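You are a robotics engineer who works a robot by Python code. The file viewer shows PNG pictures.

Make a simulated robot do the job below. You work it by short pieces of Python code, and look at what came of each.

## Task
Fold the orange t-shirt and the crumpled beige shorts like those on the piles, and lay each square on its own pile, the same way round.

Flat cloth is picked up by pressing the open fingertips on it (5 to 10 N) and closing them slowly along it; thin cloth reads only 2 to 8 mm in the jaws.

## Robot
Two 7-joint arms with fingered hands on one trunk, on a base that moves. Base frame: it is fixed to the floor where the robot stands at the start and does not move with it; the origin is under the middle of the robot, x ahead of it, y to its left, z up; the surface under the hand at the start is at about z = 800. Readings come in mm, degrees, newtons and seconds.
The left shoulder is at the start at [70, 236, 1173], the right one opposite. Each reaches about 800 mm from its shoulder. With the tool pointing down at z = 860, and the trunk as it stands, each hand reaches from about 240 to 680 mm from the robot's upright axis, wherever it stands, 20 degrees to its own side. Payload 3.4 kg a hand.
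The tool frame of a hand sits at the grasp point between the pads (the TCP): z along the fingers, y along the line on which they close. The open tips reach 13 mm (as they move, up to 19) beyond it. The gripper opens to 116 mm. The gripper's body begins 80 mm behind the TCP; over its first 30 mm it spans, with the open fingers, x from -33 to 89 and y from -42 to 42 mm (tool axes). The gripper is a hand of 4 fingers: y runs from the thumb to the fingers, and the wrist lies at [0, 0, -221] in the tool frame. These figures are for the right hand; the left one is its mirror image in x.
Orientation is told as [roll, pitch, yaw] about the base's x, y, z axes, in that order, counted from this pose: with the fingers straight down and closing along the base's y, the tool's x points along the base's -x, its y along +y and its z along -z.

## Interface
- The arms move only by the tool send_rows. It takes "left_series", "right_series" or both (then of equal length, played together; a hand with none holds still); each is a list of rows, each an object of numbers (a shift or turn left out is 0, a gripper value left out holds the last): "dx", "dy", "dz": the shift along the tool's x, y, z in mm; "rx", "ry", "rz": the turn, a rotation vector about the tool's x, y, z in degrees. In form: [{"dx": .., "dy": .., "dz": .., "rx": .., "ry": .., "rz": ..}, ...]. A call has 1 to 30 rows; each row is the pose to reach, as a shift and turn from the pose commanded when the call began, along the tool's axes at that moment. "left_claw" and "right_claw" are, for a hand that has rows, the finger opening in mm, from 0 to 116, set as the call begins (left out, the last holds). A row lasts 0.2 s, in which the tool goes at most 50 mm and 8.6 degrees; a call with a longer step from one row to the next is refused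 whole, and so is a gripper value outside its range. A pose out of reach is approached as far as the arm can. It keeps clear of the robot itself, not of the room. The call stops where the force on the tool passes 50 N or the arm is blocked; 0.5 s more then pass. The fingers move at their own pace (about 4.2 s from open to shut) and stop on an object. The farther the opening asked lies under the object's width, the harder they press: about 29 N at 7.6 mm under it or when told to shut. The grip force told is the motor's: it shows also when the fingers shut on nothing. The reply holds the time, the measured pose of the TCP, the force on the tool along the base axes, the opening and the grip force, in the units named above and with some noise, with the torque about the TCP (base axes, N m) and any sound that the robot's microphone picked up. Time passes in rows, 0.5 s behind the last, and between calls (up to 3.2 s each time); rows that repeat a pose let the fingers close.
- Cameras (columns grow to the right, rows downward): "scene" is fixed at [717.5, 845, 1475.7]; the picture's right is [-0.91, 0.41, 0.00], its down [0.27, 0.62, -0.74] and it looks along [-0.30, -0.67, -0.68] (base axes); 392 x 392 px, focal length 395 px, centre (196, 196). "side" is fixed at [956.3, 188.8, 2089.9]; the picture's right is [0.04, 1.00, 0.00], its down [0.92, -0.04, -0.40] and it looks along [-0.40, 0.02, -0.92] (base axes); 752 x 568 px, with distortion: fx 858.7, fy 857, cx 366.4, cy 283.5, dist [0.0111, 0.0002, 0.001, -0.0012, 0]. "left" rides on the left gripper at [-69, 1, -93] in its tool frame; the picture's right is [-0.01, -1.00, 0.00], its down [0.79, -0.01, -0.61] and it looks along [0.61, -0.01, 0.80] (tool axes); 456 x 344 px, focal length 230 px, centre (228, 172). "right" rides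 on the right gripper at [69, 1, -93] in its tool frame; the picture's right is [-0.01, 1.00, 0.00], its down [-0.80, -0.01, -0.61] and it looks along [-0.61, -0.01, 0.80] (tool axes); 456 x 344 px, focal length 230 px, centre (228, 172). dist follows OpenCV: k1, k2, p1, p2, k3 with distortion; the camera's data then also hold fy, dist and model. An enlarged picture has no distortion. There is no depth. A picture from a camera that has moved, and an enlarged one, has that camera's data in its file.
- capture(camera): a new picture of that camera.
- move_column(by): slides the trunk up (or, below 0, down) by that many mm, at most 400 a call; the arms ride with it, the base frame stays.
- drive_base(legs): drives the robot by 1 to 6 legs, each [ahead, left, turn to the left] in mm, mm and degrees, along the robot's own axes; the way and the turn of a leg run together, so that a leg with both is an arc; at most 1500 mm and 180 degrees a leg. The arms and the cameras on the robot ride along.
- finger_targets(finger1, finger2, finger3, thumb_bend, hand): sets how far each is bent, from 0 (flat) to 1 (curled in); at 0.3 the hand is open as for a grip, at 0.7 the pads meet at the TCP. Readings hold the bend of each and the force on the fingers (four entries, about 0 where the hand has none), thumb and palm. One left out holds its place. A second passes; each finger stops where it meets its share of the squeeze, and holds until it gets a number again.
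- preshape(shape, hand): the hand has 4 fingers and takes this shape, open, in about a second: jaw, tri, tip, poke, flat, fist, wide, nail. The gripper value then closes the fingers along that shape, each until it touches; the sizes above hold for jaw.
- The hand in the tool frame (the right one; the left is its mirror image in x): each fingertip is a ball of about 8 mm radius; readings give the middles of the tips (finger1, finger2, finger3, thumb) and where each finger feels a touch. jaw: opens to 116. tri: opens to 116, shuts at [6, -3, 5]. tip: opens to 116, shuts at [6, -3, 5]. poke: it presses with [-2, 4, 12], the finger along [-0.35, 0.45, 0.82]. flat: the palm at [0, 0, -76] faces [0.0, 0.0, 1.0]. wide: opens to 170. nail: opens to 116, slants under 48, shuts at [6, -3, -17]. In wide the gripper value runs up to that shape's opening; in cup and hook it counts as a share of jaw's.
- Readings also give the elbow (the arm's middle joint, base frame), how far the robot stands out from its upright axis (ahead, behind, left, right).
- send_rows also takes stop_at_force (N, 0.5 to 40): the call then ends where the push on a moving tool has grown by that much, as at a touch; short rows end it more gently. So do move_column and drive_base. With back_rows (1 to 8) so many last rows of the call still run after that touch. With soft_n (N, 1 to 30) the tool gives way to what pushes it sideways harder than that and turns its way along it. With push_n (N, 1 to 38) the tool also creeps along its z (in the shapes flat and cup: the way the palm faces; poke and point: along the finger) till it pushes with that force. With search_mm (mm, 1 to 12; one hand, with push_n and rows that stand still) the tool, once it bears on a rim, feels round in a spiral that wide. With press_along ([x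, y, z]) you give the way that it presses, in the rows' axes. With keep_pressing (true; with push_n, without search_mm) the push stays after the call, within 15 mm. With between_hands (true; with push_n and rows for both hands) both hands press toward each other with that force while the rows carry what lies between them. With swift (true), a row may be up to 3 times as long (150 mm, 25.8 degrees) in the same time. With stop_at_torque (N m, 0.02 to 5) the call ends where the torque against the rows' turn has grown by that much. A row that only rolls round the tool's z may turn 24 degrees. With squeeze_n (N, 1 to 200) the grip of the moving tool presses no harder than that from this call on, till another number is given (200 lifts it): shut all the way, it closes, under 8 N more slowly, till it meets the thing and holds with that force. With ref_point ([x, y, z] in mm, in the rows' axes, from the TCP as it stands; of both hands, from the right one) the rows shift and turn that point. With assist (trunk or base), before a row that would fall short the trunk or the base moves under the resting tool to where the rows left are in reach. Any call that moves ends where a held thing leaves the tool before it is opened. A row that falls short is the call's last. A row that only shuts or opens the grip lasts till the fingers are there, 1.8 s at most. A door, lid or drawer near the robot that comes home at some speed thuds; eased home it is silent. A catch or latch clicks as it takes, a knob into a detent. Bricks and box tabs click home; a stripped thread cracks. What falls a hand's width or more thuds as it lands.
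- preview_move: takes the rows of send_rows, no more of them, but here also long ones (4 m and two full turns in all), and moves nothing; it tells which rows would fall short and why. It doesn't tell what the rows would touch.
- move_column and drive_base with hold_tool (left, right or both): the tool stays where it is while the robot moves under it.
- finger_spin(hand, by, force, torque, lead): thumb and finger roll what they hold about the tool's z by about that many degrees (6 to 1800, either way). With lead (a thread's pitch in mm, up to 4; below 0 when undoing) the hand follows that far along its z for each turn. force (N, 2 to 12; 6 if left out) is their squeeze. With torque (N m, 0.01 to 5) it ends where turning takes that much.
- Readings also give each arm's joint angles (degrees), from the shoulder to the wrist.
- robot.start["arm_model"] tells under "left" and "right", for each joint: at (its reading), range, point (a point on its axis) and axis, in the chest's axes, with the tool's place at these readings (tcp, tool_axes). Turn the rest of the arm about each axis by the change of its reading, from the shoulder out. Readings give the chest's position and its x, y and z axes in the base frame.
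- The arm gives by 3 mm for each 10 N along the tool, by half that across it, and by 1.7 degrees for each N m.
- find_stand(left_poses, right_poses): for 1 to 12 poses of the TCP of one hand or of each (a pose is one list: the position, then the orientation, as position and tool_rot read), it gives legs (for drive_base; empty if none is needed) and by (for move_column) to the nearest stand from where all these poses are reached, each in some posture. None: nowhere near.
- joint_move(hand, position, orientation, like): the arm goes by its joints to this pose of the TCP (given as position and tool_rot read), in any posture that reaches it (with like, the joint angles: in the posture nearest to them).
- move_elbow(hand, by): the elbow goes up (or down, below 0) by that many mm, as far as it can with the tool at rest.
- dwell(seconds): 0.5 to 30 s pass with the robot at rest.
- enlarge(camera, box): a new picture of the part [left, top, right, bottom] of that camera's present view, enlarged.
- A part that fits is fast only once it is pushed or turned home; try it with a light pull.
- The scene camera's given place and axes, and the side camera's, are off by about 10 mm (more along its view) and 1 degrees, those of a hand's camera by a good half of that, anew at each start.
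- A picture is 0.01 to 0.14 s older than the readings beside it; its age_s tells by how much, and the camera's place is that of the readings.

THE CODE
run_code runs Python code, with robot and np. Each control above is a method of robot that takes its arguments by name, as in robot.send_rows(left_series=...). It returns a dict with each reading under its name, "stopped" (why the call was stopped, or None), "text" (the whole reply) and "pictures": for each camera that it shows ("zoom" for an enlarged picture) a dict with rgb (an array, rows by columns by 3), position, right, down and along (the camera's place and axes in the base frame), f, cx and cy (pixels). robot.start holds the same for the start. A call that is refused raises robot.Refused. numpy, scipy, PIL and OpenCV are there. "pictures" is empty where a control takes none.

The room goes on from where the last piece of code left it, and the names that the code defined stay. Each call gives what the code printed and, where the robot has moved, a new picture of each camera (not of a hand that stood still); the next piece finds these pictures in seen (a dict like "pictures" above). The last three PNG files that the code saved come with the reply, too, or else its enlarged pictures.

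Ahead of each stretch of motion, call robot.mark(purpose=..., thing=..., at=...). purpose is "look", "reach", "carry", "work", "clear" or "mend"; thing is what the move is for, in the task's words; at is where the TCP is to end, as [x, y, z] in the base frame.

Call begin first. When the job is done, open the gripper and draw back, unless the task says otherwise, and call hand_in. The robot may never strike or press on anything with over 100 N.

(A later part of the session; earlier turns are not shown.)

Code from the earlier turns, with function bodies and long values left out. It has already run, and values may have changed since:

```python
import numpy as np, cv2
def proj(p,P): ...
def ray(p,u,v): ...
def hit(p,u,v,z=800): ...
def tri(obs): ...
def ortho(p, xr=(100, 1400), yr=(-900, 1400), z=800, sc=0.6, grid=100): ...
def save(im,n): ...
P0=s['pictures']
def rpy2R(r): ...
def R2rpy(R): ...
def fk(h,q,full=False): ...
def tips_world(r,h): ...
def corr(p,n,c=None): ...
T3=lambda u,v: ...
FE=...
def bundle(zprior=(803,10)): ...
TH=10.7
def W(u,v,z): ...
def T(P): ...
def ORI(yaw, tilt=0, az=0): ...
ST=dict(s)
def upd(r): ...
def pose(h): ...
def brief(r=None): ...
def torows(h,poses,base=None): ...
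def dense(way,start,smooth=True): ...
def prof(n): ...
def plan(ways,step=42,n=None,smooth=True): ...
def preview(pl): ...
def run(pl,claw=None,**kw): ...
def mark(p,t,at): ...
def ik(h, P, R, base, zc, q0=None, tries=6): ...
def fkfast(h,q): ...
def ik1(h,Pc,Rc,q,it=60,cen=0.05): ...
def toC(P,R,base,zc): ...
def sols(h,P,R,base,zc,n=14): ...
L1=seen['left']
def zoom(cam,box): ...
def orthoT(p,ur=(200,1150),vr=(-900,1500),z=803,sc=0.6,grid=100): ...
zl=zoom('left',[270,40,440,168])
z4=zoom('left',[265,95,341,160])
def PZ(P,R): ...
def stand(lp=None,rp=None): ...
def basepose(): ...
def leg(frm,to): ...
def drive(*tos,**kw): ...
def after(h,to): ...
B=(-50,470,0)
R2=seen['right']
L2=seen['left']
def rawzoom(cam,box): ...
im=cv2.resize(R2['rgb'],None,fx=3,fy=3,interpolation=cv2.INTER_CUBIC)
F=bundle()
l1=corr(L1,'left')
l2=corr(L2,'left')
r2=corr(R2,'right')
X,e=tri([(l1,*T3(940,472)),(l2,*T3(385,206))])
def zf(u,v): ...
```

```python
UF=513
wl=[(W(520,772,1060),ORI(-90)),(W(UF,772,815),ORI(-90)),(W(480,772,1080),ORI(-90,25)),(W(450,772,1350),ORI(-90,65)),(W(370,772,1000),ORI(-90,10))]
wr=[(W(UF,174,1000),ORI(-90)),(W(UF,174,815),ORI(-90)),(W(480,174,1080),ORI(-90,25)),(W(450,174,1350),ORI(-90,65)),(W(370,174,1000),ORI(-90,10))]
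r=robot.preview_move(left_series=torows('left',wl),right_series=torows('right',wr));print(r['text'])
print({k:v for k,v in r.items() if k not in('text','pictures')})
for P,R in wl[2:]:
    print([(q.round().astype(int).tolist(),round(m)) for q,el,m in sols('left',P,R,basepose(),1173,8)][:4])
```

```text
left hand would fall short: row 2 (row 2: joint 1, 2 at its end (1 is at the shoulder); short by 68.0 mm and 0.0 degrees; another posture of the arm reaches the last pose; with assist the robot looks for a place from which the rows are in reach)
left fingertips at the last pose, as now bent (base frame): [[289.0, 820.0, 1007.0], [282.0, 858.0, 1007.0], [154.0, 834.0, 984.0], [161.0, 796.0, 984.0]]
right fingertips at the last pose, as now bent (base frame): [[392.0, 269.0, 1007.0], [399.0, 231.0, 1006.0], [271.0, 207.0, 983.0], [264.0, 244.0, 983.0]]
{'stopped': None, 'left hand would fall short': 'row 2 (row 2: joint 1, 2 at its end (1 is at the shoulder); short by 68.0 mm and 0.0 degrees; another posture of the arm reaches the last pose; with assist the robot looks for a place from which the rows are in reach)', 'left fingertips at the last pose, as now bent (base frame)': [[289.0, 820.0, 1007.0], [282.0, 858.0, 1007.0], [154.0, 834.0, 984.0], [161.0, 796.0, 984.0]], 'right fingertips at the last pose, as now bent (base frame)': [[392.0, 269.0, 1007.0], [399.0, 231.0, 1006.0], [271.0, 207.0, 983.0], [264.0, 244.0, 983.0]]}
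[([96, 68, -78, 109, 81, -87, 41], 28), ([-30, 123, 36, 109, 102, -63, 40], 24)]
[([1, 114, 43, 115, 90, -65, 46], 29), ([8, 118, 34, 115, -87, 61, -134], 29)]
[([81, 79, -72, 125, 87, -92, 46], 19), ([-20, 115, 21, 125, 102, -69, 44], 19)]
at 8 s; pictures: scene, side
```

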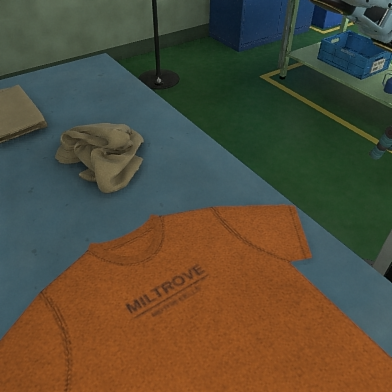

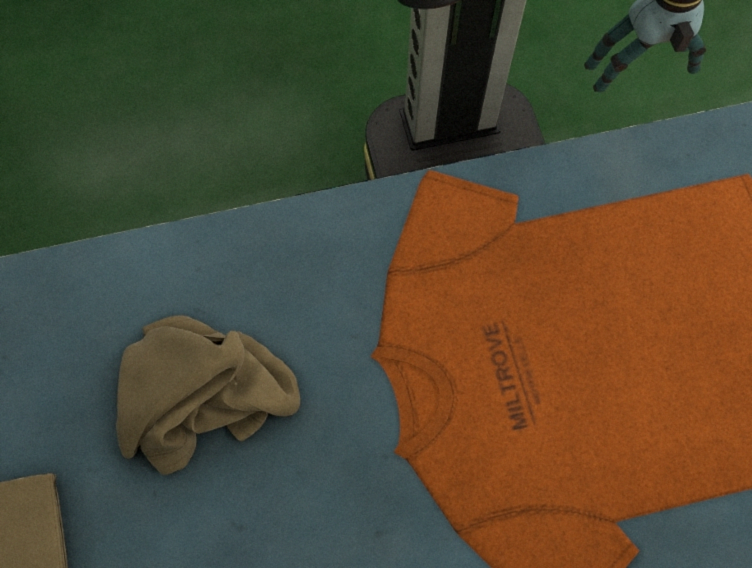

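```python
P,R=W(530,772,1050),ORI(-90)
Pc,Rc=toC(P,R,basepose(),1173);e,q,el,m=ik1('left',Pc,Rc,[95,50,-80,80,80,-90,30],80,0.05);print(e,q.round(),el.round(),m)
mark('reach','orange t-shirt',P)
r=upd(robot.joint_move(hand='left',position=[float(x) for x in P],orientation=[float(x) for x in R2rpy(R)],like=[float(x) for x in q]));brief()
L3=robot.capture(camera='left')['pictures']['left']
l3=corr(L3,'left')
save(cv2.resize(L3['rgb'],None,fx=3,fy=3,interpolation=cv2.INTER_CUBIC),'a')
save(orthoT(l3,(300,850),(700,1300),830,1.8,50),'b')
```

```text
2.1457920056692358e-13 [ 101.   41.  -90.   64.   95. -100.   23.] [288. 393.  44.] 15.106796104576972
left uvz [ 529.7  771.7 1050.2] rot [-0.1, -0.3, -79.2] F [-0.4, 0.0, -0.7] w 115.9 g 0.0 q [100, 42, -86, 66, 93, -102, 24]
right uvz [ 361.8  526.6 1131.5] rot [0.0, 0.1, 10.4] F [-0.1, 0.0, 0.0] w 115.9 g 0.0 q [117, 5, -88, 80, 116, -98, -13]
t 11.9 stopped None base [-45.8 474.4] -0.4 chest z 1171.7
at 12 s; pictures: scene, left, side, a.png, b.png
```

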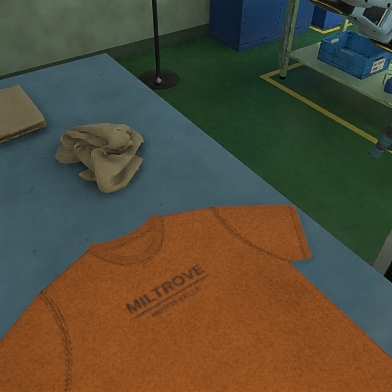

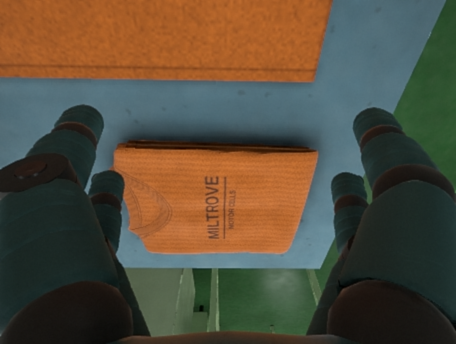

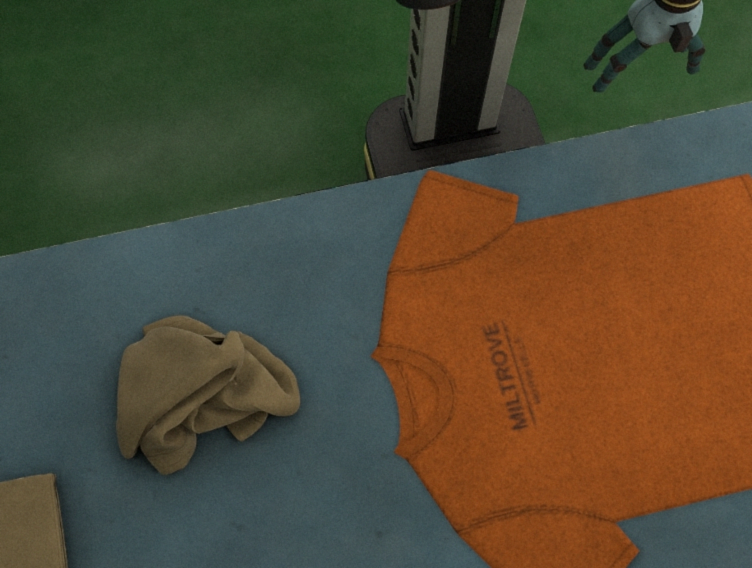

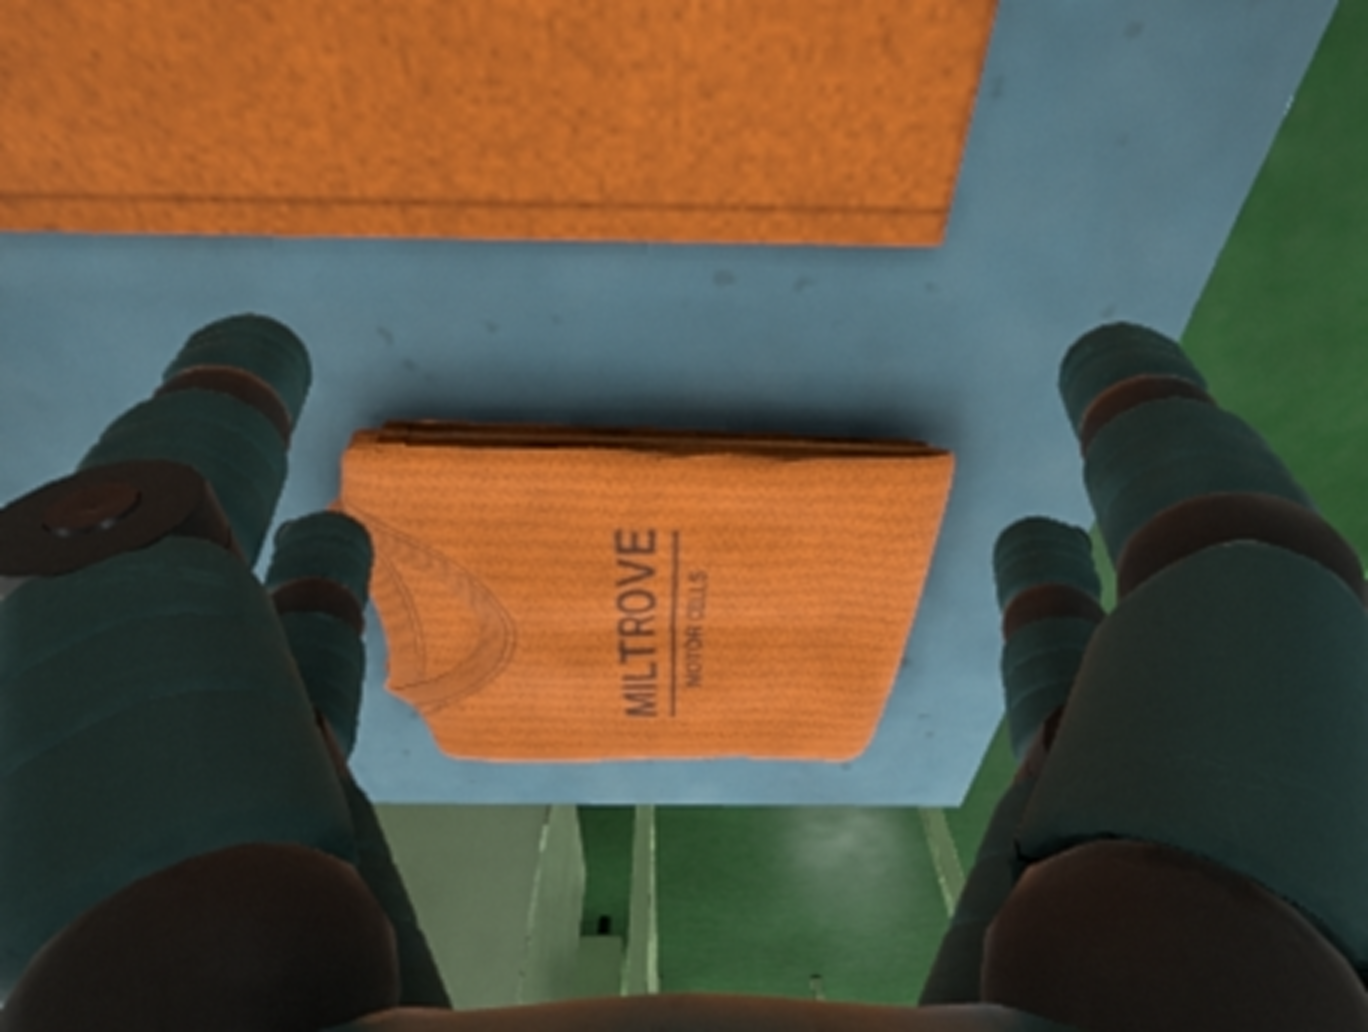

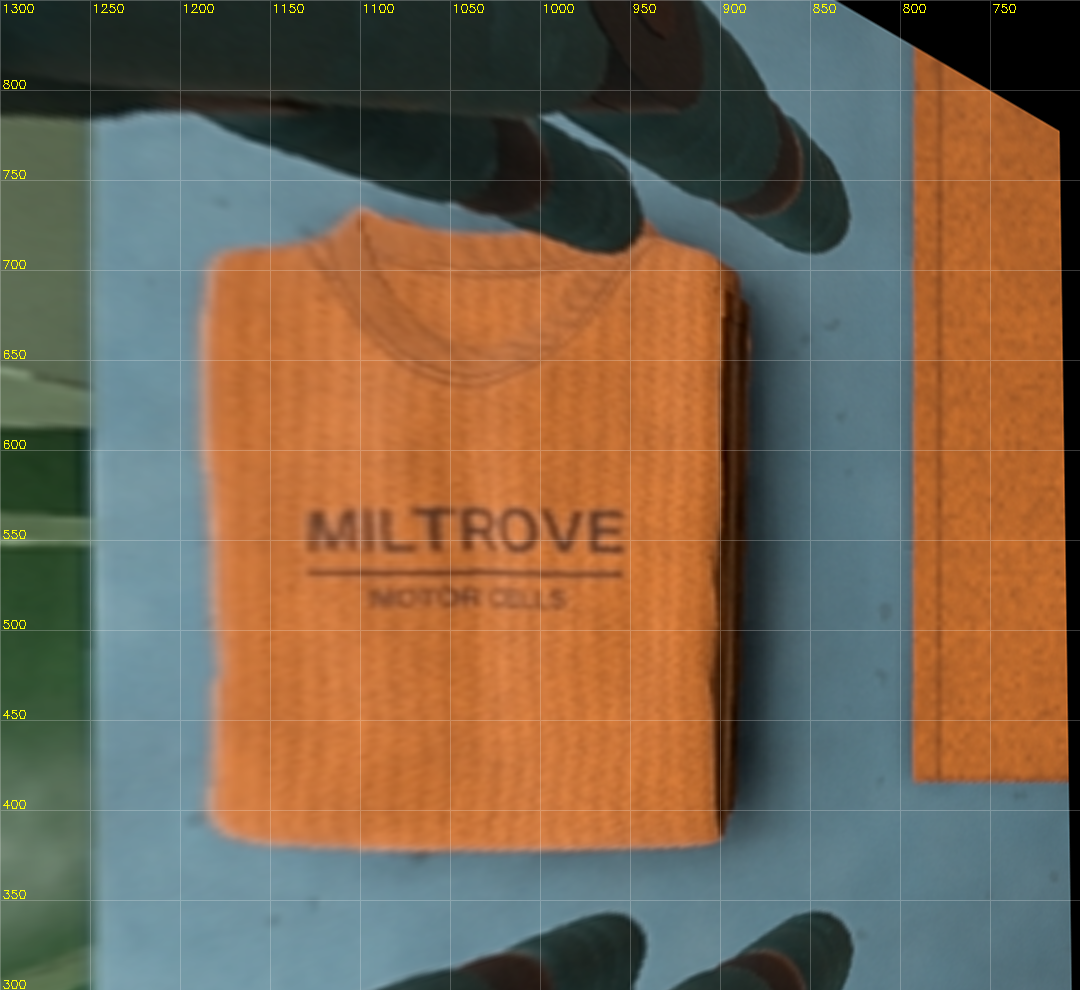

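```python
print(T(hit(l3,*T3(944,246),802)).round())
UF=514
mark('reach','orange t-shirt',W(UF,772,822))
pl=plan({'left':[(W(UF,772,900),ORI(-90)),(W(UF,772,829),ORI(-90))],'right':[(W(UF-15,215,930),ORI(-80)),(W(UF,174,829),ORI(-90))]})
r=robot.preview_move(**{h+'_series':torows(h,p) for h,p in pl.items()});print(r['text'][:200])
if 'every row' in r['text']:
    r=run(pl,claw={'left':80,'right':80});brief();print(ST['left_fingertips'])
    def still(hs,n,claw=None,**kw):
        a={h+'_series':[{'dx':0.}]*n for h in hs}
        if claw is not None: a.update({h+'_claw':(claw[h] if isinstance(claw,dict) else claw) for h in hs})
        return upd(robot.send_rows(**a,**kw))
    r=still(['left','right'],5,push_n=7);brief();print(ST['left_finger forces'],ST['right_finger forces'])
```

```text
[404. 801. 802.]
every row is in reach
left fingertips at the last pose, as now bent (base frame): [[431.0, 849.0, 824.0], [424.0, 886.0, 824.0], [294.0, 862.0, 824.0], [301.0, 825.0, 824.0]]
right fingertips at the l
left uvz [514.3 773.6 829.4] rot [0.0, 0.1, -79.3] F [0.2, -0.2, 0.1] w 82.0 g 0.2 q [78, 45, -93, 70, 86, -76, 26]
right uvz [513.5 173.2 829.9] rot [0.2, 0.0, -79.3] F [0.1, -0.2, 0.0] w 80.2 g 0.1 q [91, 42, -114, 70, 99, -68, 27]
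t 16.1 stopped None base [-45.8 474.4] -0.4 chest z 1173.0
[[-18.2, 47.6, 5.4], [18.7, 47.9, 5.1], [18.3, -48.1, 5.2], [-19.0, -47.9, 5.1]]
left uvz [514.8 773.5 817.5] rot [0.0, 0.1, -79.3] F [0.2, 0.1, 0.2] w 82.0 g 0.1 q [77, 44, -93, 69, 85, -75, 26]
right uvz [513.5 173.3 818.3] rot [0.2, 0.0, -79.3] F [-0.2, 0.1, 0.7] w 80.2 g 0.0 q [89, 41, -114, 69, 98, -66, 26]
t 17.5 stopped None base [-45.8 474.4] -0.4 chest z 1173.0
[0.1, 0.1, 0.0, 0.0, 0.0, 0.0] [0.0, 0.0, 0.0, 0.1, 0.0, 0.0]
at 18 s; pictures: scene, right, left, side
```

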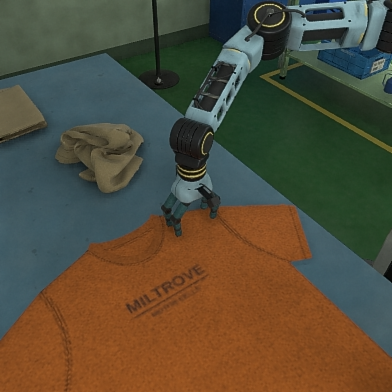

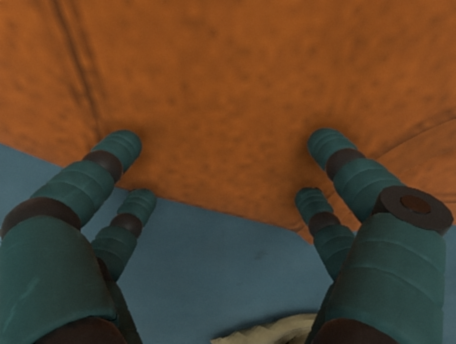

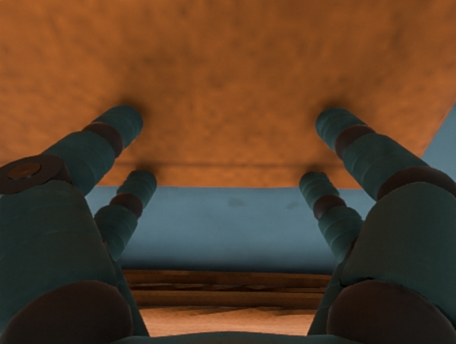

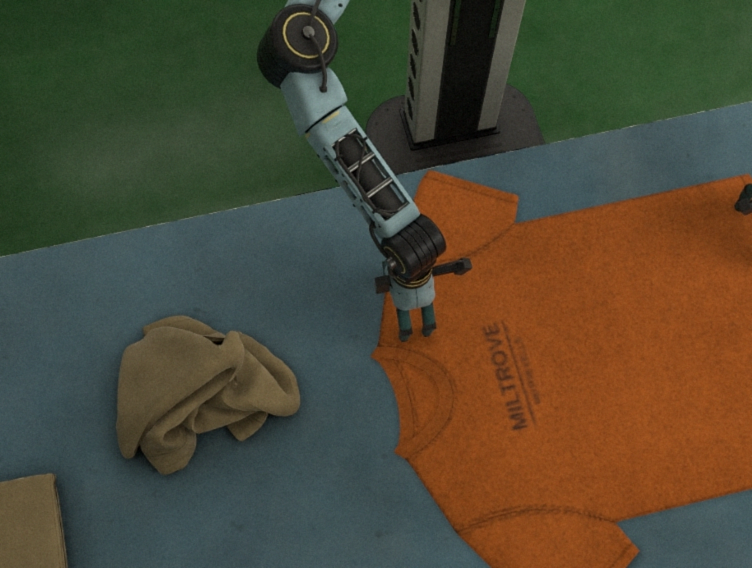

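```python
mark('work','orange t-shirt',W(UF,772,812))
r=still(['left','right'],5,push_n=7);brief();print(ST['left_finger forces'],ST['right_finger forces'])
r=still(['left','right'],16,claw=0,push_n=7);brief();print(ST['left_finger forces'],ST['right_finger forces'],ST['left_fingertips'])
```

```text
left uvz [514.5 773.7 814.4] rot [0.1, 0.1, -79.3] F [0.4, -0.6, 5.9] w 76.2 g 0.0 q [76, 43, -93, 68, 85, -74, 26]
right uvz [513.4 173.4 814.6] rot [0.2, 0.1, -79.3] F [0.4, -1.5, 7.8] w 80.3 g 0.0 q [88, 40, -114, 68, 99, -66, 26]
t 19.1 stopped None base [-45.7 474.3] -0.4 chest z 1173.0
[0.0, 0.0, 0.0, 0.1, 0.0, 0.0] [0.0, 0.0, 0.0, 0.1, 0.0, 0.0]
left uvz [514.3 773.7 813.6] rot [0.4, -0.1, -79.3] F [0.6, 0.7, 6.3] w 7.3 g 29.0 q [76, 44, -93, 68, 85, -74, 26]
right uvz [513.6 174.  813.7] rot [0.7, 0.0, -79.3] F [-0.3, -0.3, 7.9] w 4.8 g 29.6 q [88, 41, -114, 68, 98, -66, 26]
t 27.4 stopped None base [-45.8 474.4] -0.4 chest z 1173.0
[0.1, 0.1, 0.0, 0.1, 0.0, 0.0] [0.0, 0.1, 0.0, 0.0, 0.0, 0.0] [[-19.1, 24.1, 3.2], [19.2, 9.6, 0.3], [18.9, -6.6, -0.6], [-17.9, 6.3, 0.7]]
at 27 s; pictures: scene, right, left, side
```

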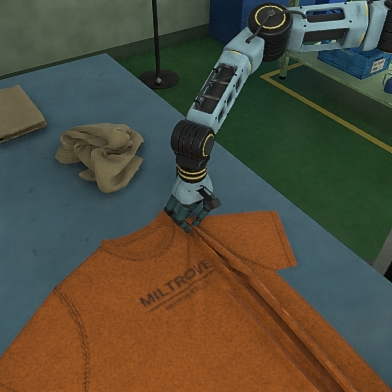

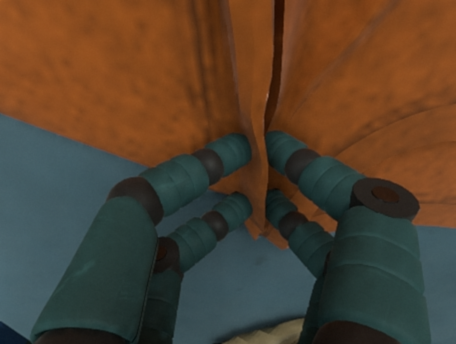

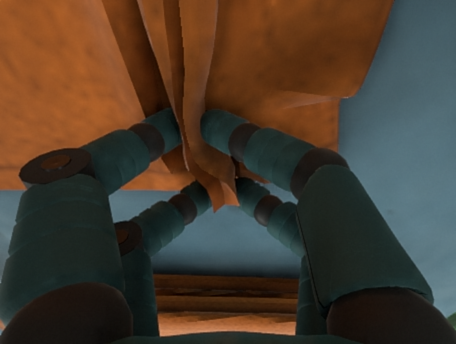

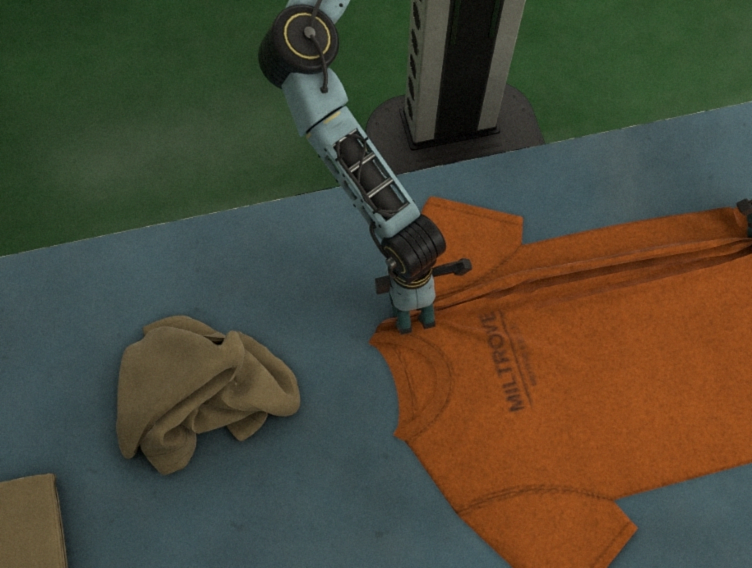

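```python
z1=zoom('left',[130,60,330,220]);z2=zoom('right',[160,100,360,260]);z3=zoom('side',[350,170,752,380]);z4=zoom('scene',[150,180,392,392])
save(cv2.resize(np.hstack([z1['rgb'],z2['rgb']]),None,fx=1.6,fy=1.6,interpolation=cv2.INTER_CUBIC),'a');save(z3['rgb'],'b');save(cv2.resize(z4['rgb'],None,fx=2,fy=2),'c')
print(ST['right_fingertips'])
```

```text
[[19.3, 23.7, 3.2], [-19.0, 26.2, 3.0], [-18.4, 8.0, 0.3], [19.2, 5.8, 0.2]]
at 27 s; pictures: a.png, b.png, c.png
```

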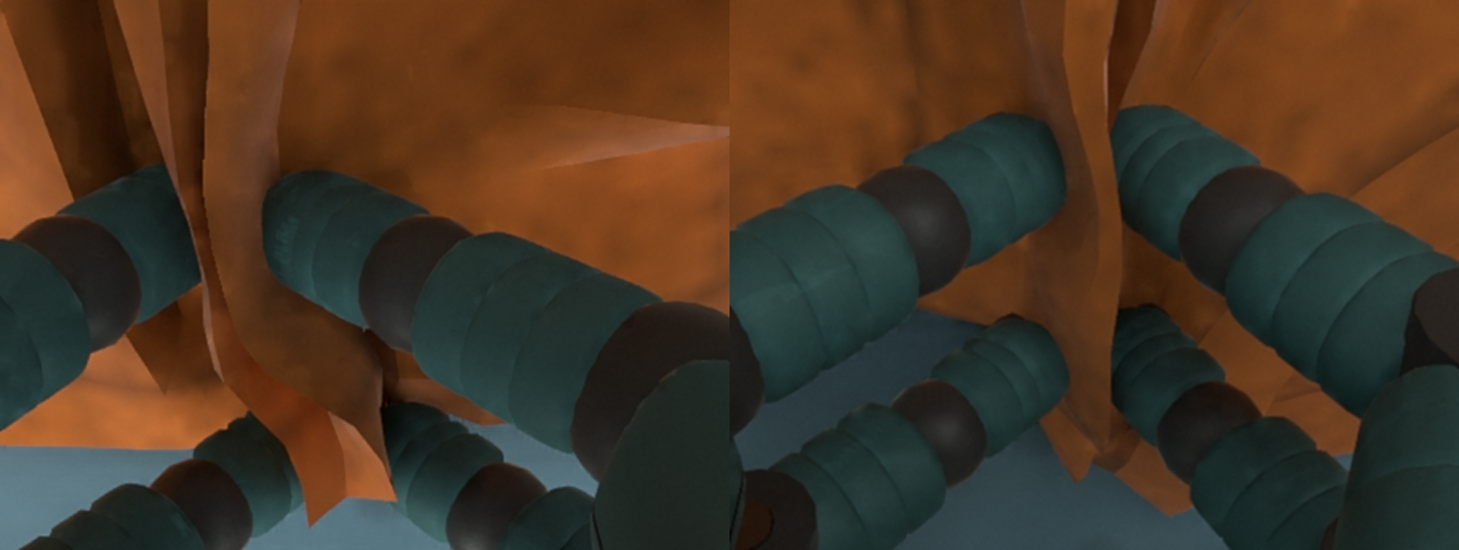

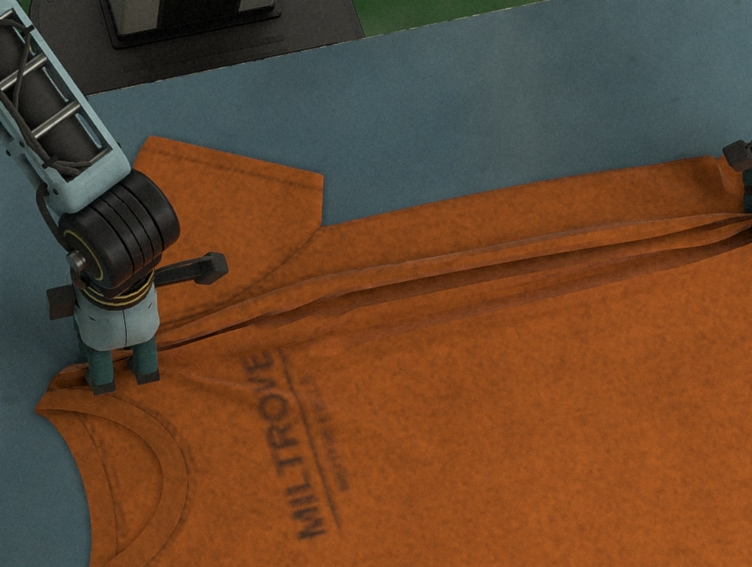

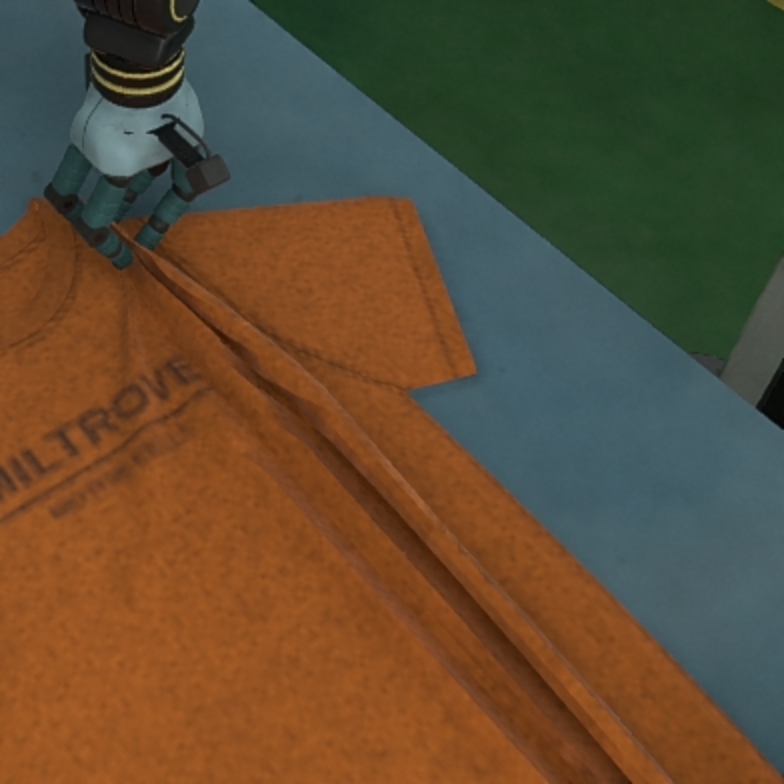

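```python
VL,VR=776,171
mark('work','orange t-shirt',W(450,VL,1350))
ways={h:[(W(512,v,900),ORI(-90,3)),(W(490,v,1090),ORI(-90,25)),(W(455,v,1350),ORI(-90,62))] for h,v in(('left',VL),('right',VR))}
pl=plan(ways,step=28);print(len(pl['left']))
r=robot.preview_move(**{h+'_series':torows(h,p) for h,p in pl.items()});print(r['text'][:200])
if 'every row' in r['text']:
    r=run(pl);brief()
```

```text
21
every row is in reach
left fingertips at the last pose, as now bent (base frame): [[324.0, 828.0, 1367.0], [308.0, 863.0, 1356.0], [299.0, 862.0, 1342.0], [314.0, 826.0, 1352.0]]
right fingertips at t
left uvz [ 458.6  772.4 1347.3] rot [61.5, 0.3, -79.4] F [-0.1, 0.3, -1.4] w 7.0 g 29.1 q [119, 68, -66, 111, 76, -88, 41]
right uvz [ 460.7  170.5 1347.8] rot [61.3, -0.1, -79.1] F [-0.2, 0.5, 0.0] w 4.3 g 29.0 q [139, 69, -90, 110, 82, -81, 42]
t 32.2 stopped None base [-45.7 474.3] -0.4 chest z 1172.6
at 32 s; pictures: scene, right, left, side
```

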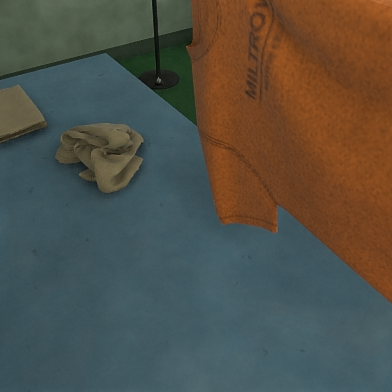

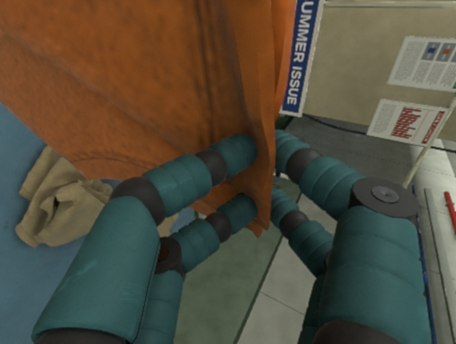

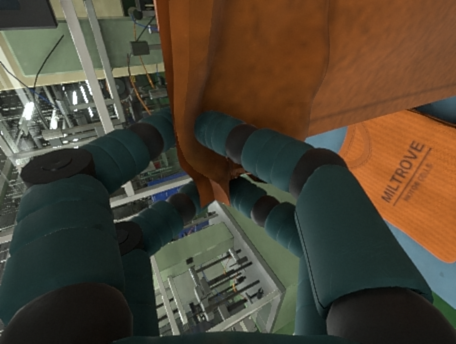

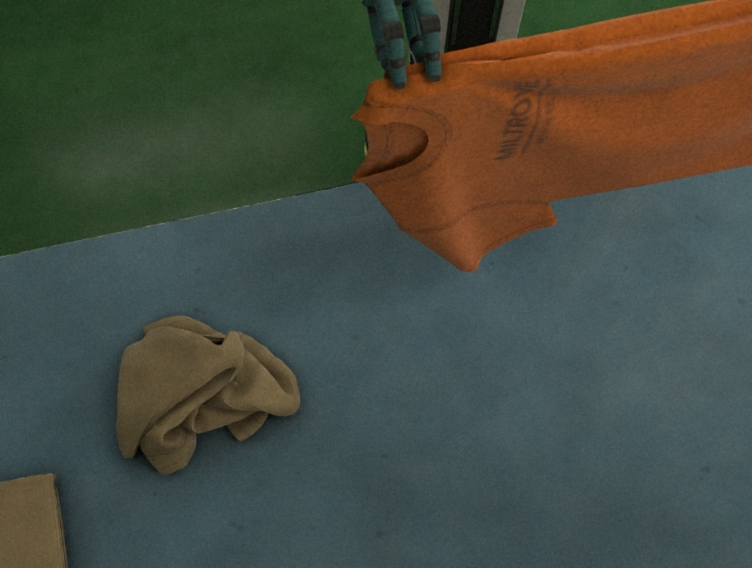

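```python
z1=zoom('side',[330,120,590,300]);z2=zoom('scene',[170,110,320,260])
save(z1['rgb'],'a');save(cv2.resize(z2['rgb'],None,fx=2,fy=2),'b')
sd=corr(seen['side'],'side');sc_=corr(seen['scene'],'scene')
for a_,b_ in [((557,221),(277,233)),((472,271),(224,225)),((549,202),(279,206))]:
    X,e=tri([(sd,*a_),(sc_,*b_)]);print(T(X).round(),e)
```

```text
[487. 400. 961.] [np.float64(0.5), np.float64(0.5)]
[503. 275. 878.] [np.float64(0.0), np.float64(0.0)]
[ 475.  383. 1007.] [np.float64(0.4), np.float64(0.4)]
at 33 s; pictures: a.png, b.png
```

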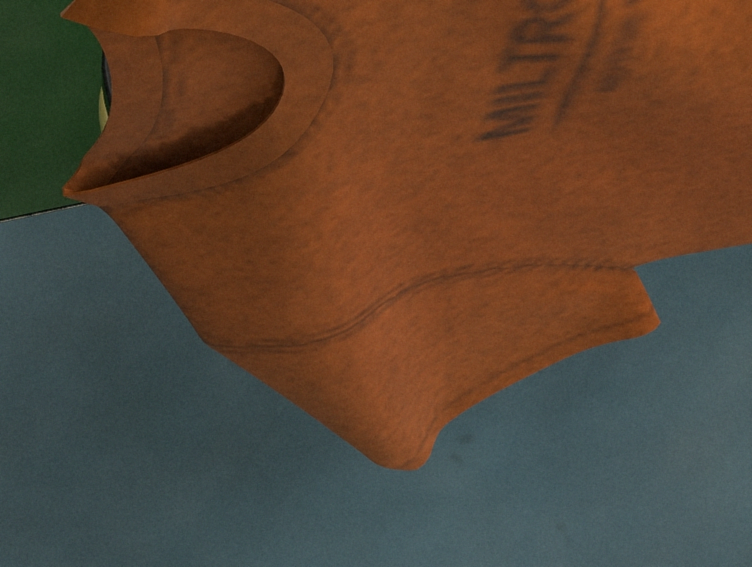

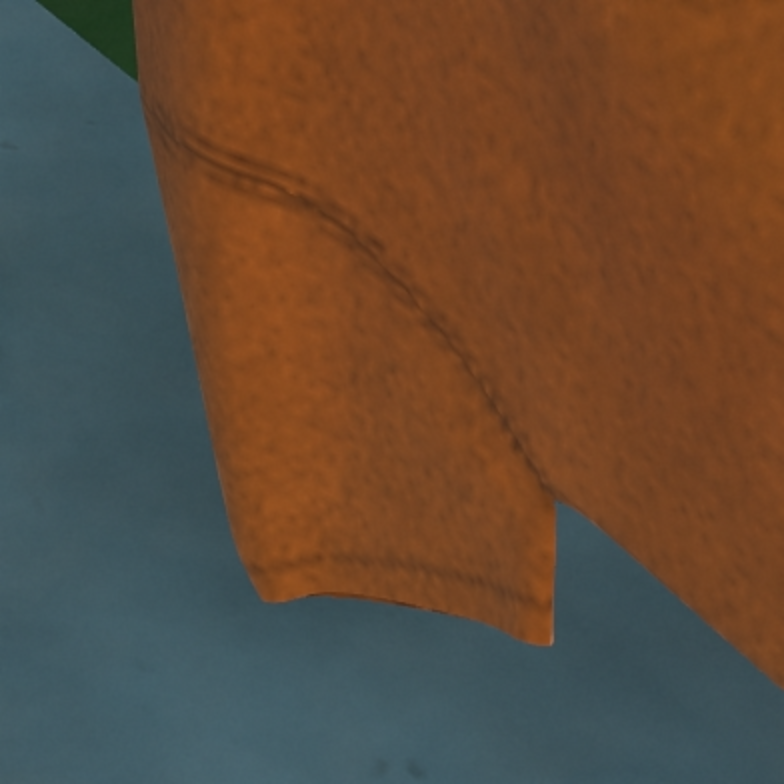

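```python
sc_=corr(seen['scene'],'scene');print('floor marks',T(hit(sc_,260,76,0)).round(),T(hit(sc_,283,77,0)).round(),T(hit(sc_,392,150,0)).round(),T(hit(corr(P0['left'],'left'),228,258,0)).round())
B=(-246,414,0)
mark('work','orange t-shirt',after('left',B))
r=drive(B);brief()
pL,pR=T(ST['left_position']),T(ST['right_position']);vm=(pL[1]+pR[1])/2;VL,VR=vm+302,vm-302
ways={h:[(W(185,v,1290),ORI(-90,52)),(W(172,v,1130),ORI(-90,28)),(W(178,v,965),ORI(-90,3))] for h,v in(('left',VL),('right',VR))}
pl=plan(ways,step=30);print(len(pl['left']))
r=robot.preview_move(**{h+'_series':torows(h,p) for h,p in pl.items()});print(r['text'][:300])
if 'every row' in r['text']:
    mark('work','orange t-shirt',W(178,VL,965))
    r=run(pl);brief()
```

```text
floor marks [-1248. -1458.     0.] [-1389. -1342.     0.] [-1272.  -247.     0.] [-1304.   701.     0.]
left uvz [ 254.1  715.8 1348.5] rot [61.7, 0.3, -79.0] F [0.2, -0.4, -0.5] w 6.5 g 28.9 q [119, 68, -66, 112, 76, -88, 41]
right uvz [ 260.3  113.3 1348.7] rot [61.4, -0.1, -78.7] F [0.1, 0.6, 0.2] w 4.3 g 28.9 q [139, 69, -90, 110, 82, -81, 42]
t 35.2 stopped None base [-244.4  411.9] 0.0 chest z 1172.6
16
every row is in reach
left fingertips at the last pose, as now bent (base frame): [[71.0, 724.0, 961.0], [52.0, 759.0, 964.0], [35.0, 755.0, 965.0], [55.0, 721.0, 965.0]]
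right fingertips at the last pose, as now bent (base frame): [[176.0, 167.0, 962.0], [186.0, 130.0, 961.0], [169.0, 127.0, 965.0]
left uvz [179.1 717.1 964.3] rot [3.0, 0.0, -79.3] F [0.2, -1.0, -0.9] w 5.5 g 28.8 q [90, 74, -87, 118, 89, -90, 43]
right uvz [179.2 113.2 964. ] rot [2.9, 0.0, -79.1] F [0.0, 1.1, -0.5] w 3.8 g 28.5 q [111, 73, -110, 118, 93, -84, 44]
t 38.9 stopped None base [-244.5  411.9] 0.0 chest z 1173.4
at 39 s; pictures: scene, right, left, side
```

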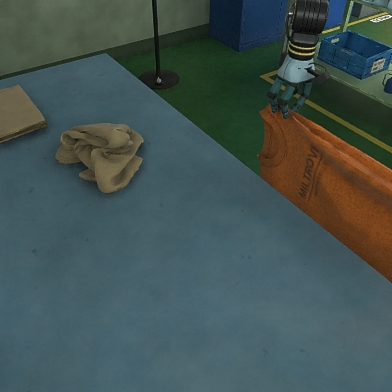

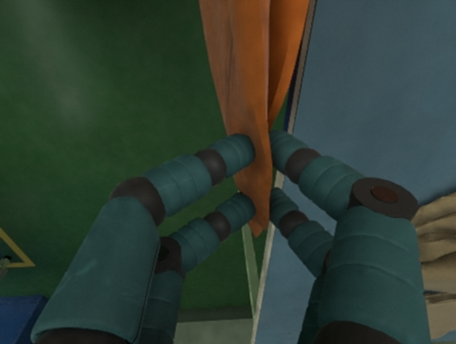

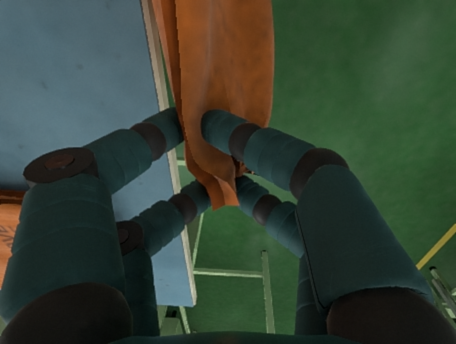

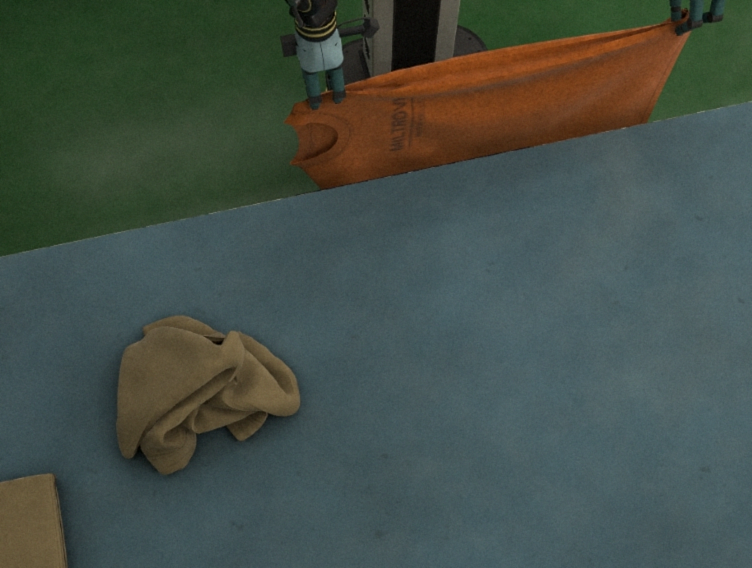

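```python
B=(160,412,0)
mark('work','orange t-shirt',after('left',B))
r=drive(B);brief()
```

```text
left uvz [588.6 719.  964.1] rot [3.0, 0.0, -79.3] F [0.6, -0.6, -1.0] w 5.5 g 29.2 q [90, 74, -87, 118, 89, -90, 43]
right uvz [589.8 115.3 964.1] rot [3.0, 0.0, -79.0] F [0.1, 1.4, -0.6] w 3.8 g 29.1 q [111, 73, -110, 118, 93, -84, 44]
t 41.6 stopped None base [161.  412.2] 0.1 chest z 1173.3
at 42 s; pictures: scene, right, left, side
```

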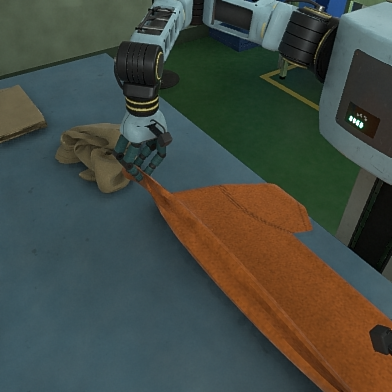

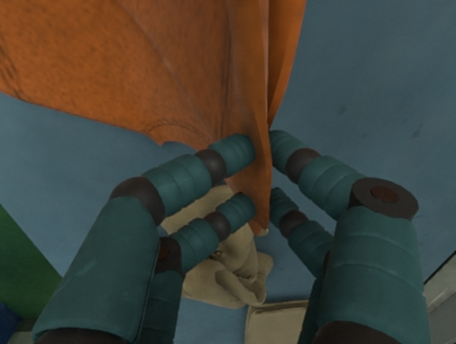

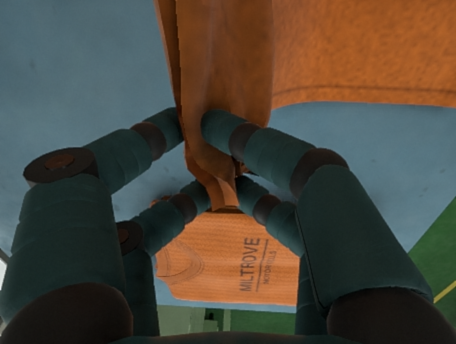

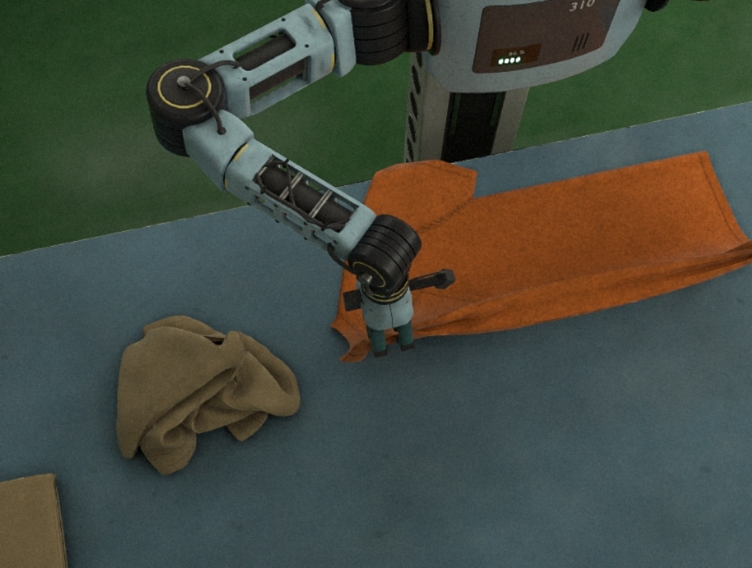

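```python
VL,VR=T(ST['left_position'])[1],T(ST['right_position'])[1]
ways={h:[(W(660,v,885),ORI(-90,0)),(W(715,v,835),ORI(-90,0)),(W(752,v,823),ORI(-90,0))] for h,v in(('left',VL),('right',VR))}
pl=plan(ways,step=22);print(len(pl['left']))
r=robot.preview_move(**{h+'_series':torows(h,p) for h,p in pl.items()});print(r['text'][:300])
if 'every row' in r['text']:
    mark('work','orange t-shirt',W(752,VL,823))
    r=run(pl);brief()
def top(z=803,ur=(230,950),vr=(-200,900),sc=1.2,cam='side',name='a',grid=50):
    p=corr(robot.capture(camera=cam)['pictures'][cam],cam);save(orthoT(p,ur,vr,z,sc,grid),name);return p
sd=top()
```

```text
12
every row is in reach
left fingertips at the last pose, as now bent (base frame): [[632.0, 832.0, 820.0], [612.0, 867.0, 822.0], [595.0, 864.0, 823.0], [615.0, 829.0, 822.0]]
right fingertips at the last pose, as now bent (base frame): [[737.0, 276.0, 820.0], [747.0, 239.0, 819.0], [729.0, 236.0, 82
left uvz [751.5 719.1 823.2] rot [-0.1, 0.0, -79.4] F [-0.5, -0.3, -0.2] w 5.6 g 29.3 q [77, 36, -91, 56, 86, -76, 19]
right uvz [751.5 115.4 823.3] rot [0.1, 0.3, -79.4] F [-0.4, 0.7, -0.1] w 3.8 g 28.8 q [86, 36, -110, 58, 100, -69, 21]
t 46.3 stopped None base [160.4 417.3] 0.4 chest z 1174.6
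at 46 s; pictures: scene, right, left, side, a.png
```

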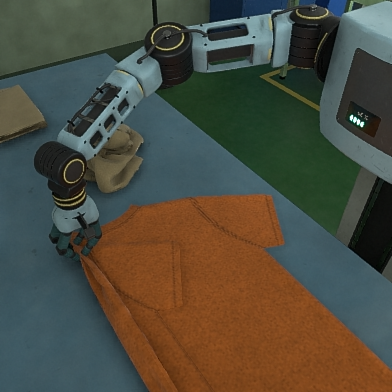

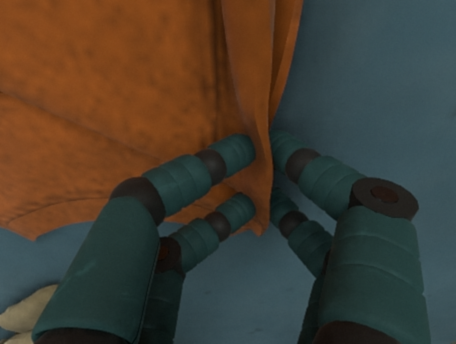

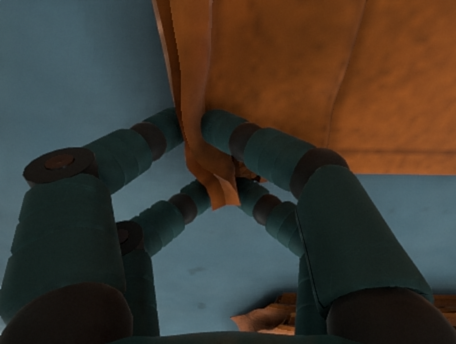

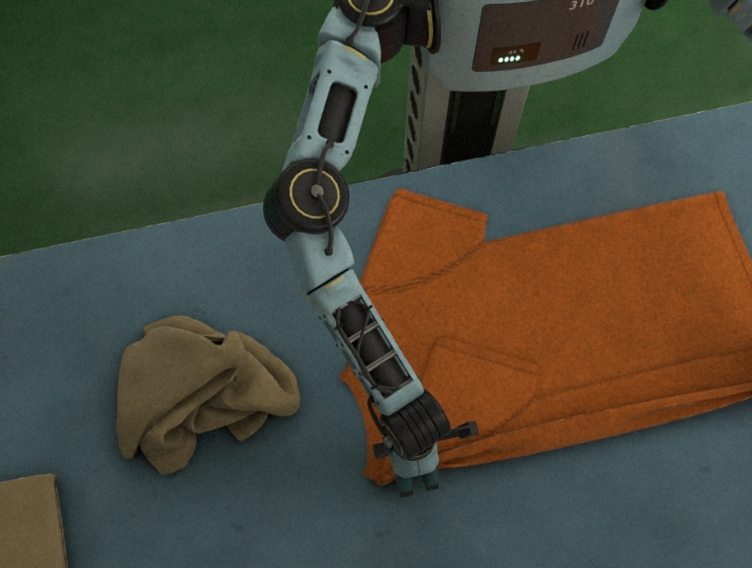

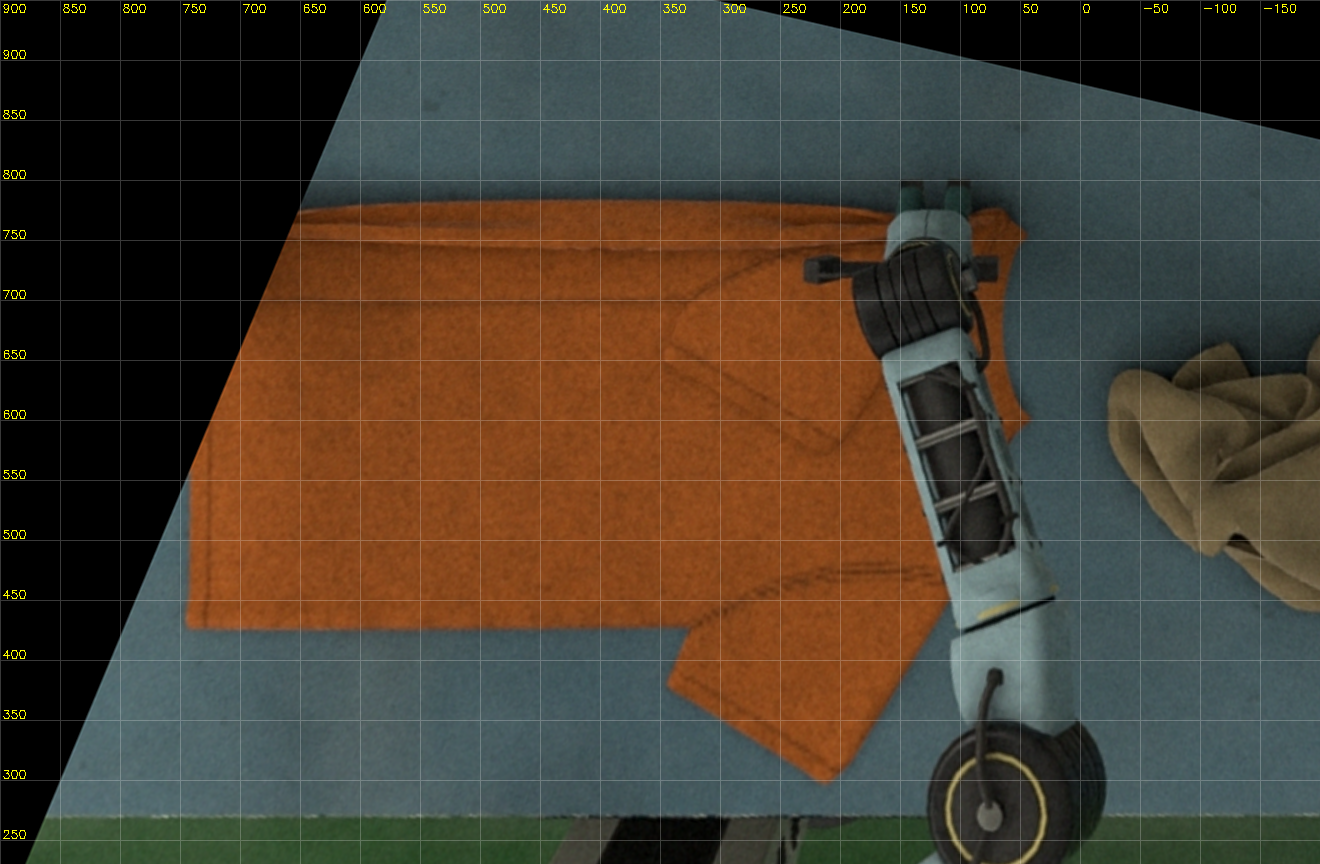

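```python
mark('clear','orange t-shirt',W(800,VL,880))
ways={h:[(W(756,v,825),ORI(-90,1)),(W(775,v,826),ORI(-90,5))] for h,v in(('left',VL),('right',VR))}
pl=plan(ways,n=9)
r=run(pl,claw={'left':55,'right':55});brief()
z1=zoom('side',[330,330,752,520]);save(z1['rgb'],'a')
```

```text
left uvz [774.4 719.  826.1] rot [5.1, 0.0, -79.3] F [0.1, 0.1, -0.3] w 55.3 g 0.1 q [77, 36, -90, 54, 84, -72, 19]
right uvz [774.6 115.2 825.8] rot [4.9, -0.3, -79.3] F [-0.2, 0.2, -0.1] w 55.7 g 0.1 q [86, 35, -109, 55, 98, -66, 21]
t 48.4 stopped None base [160.4 417.3] 0.4 chest z 1174.6
at 48 s; pictures: scene, right, left, side, a.png
```

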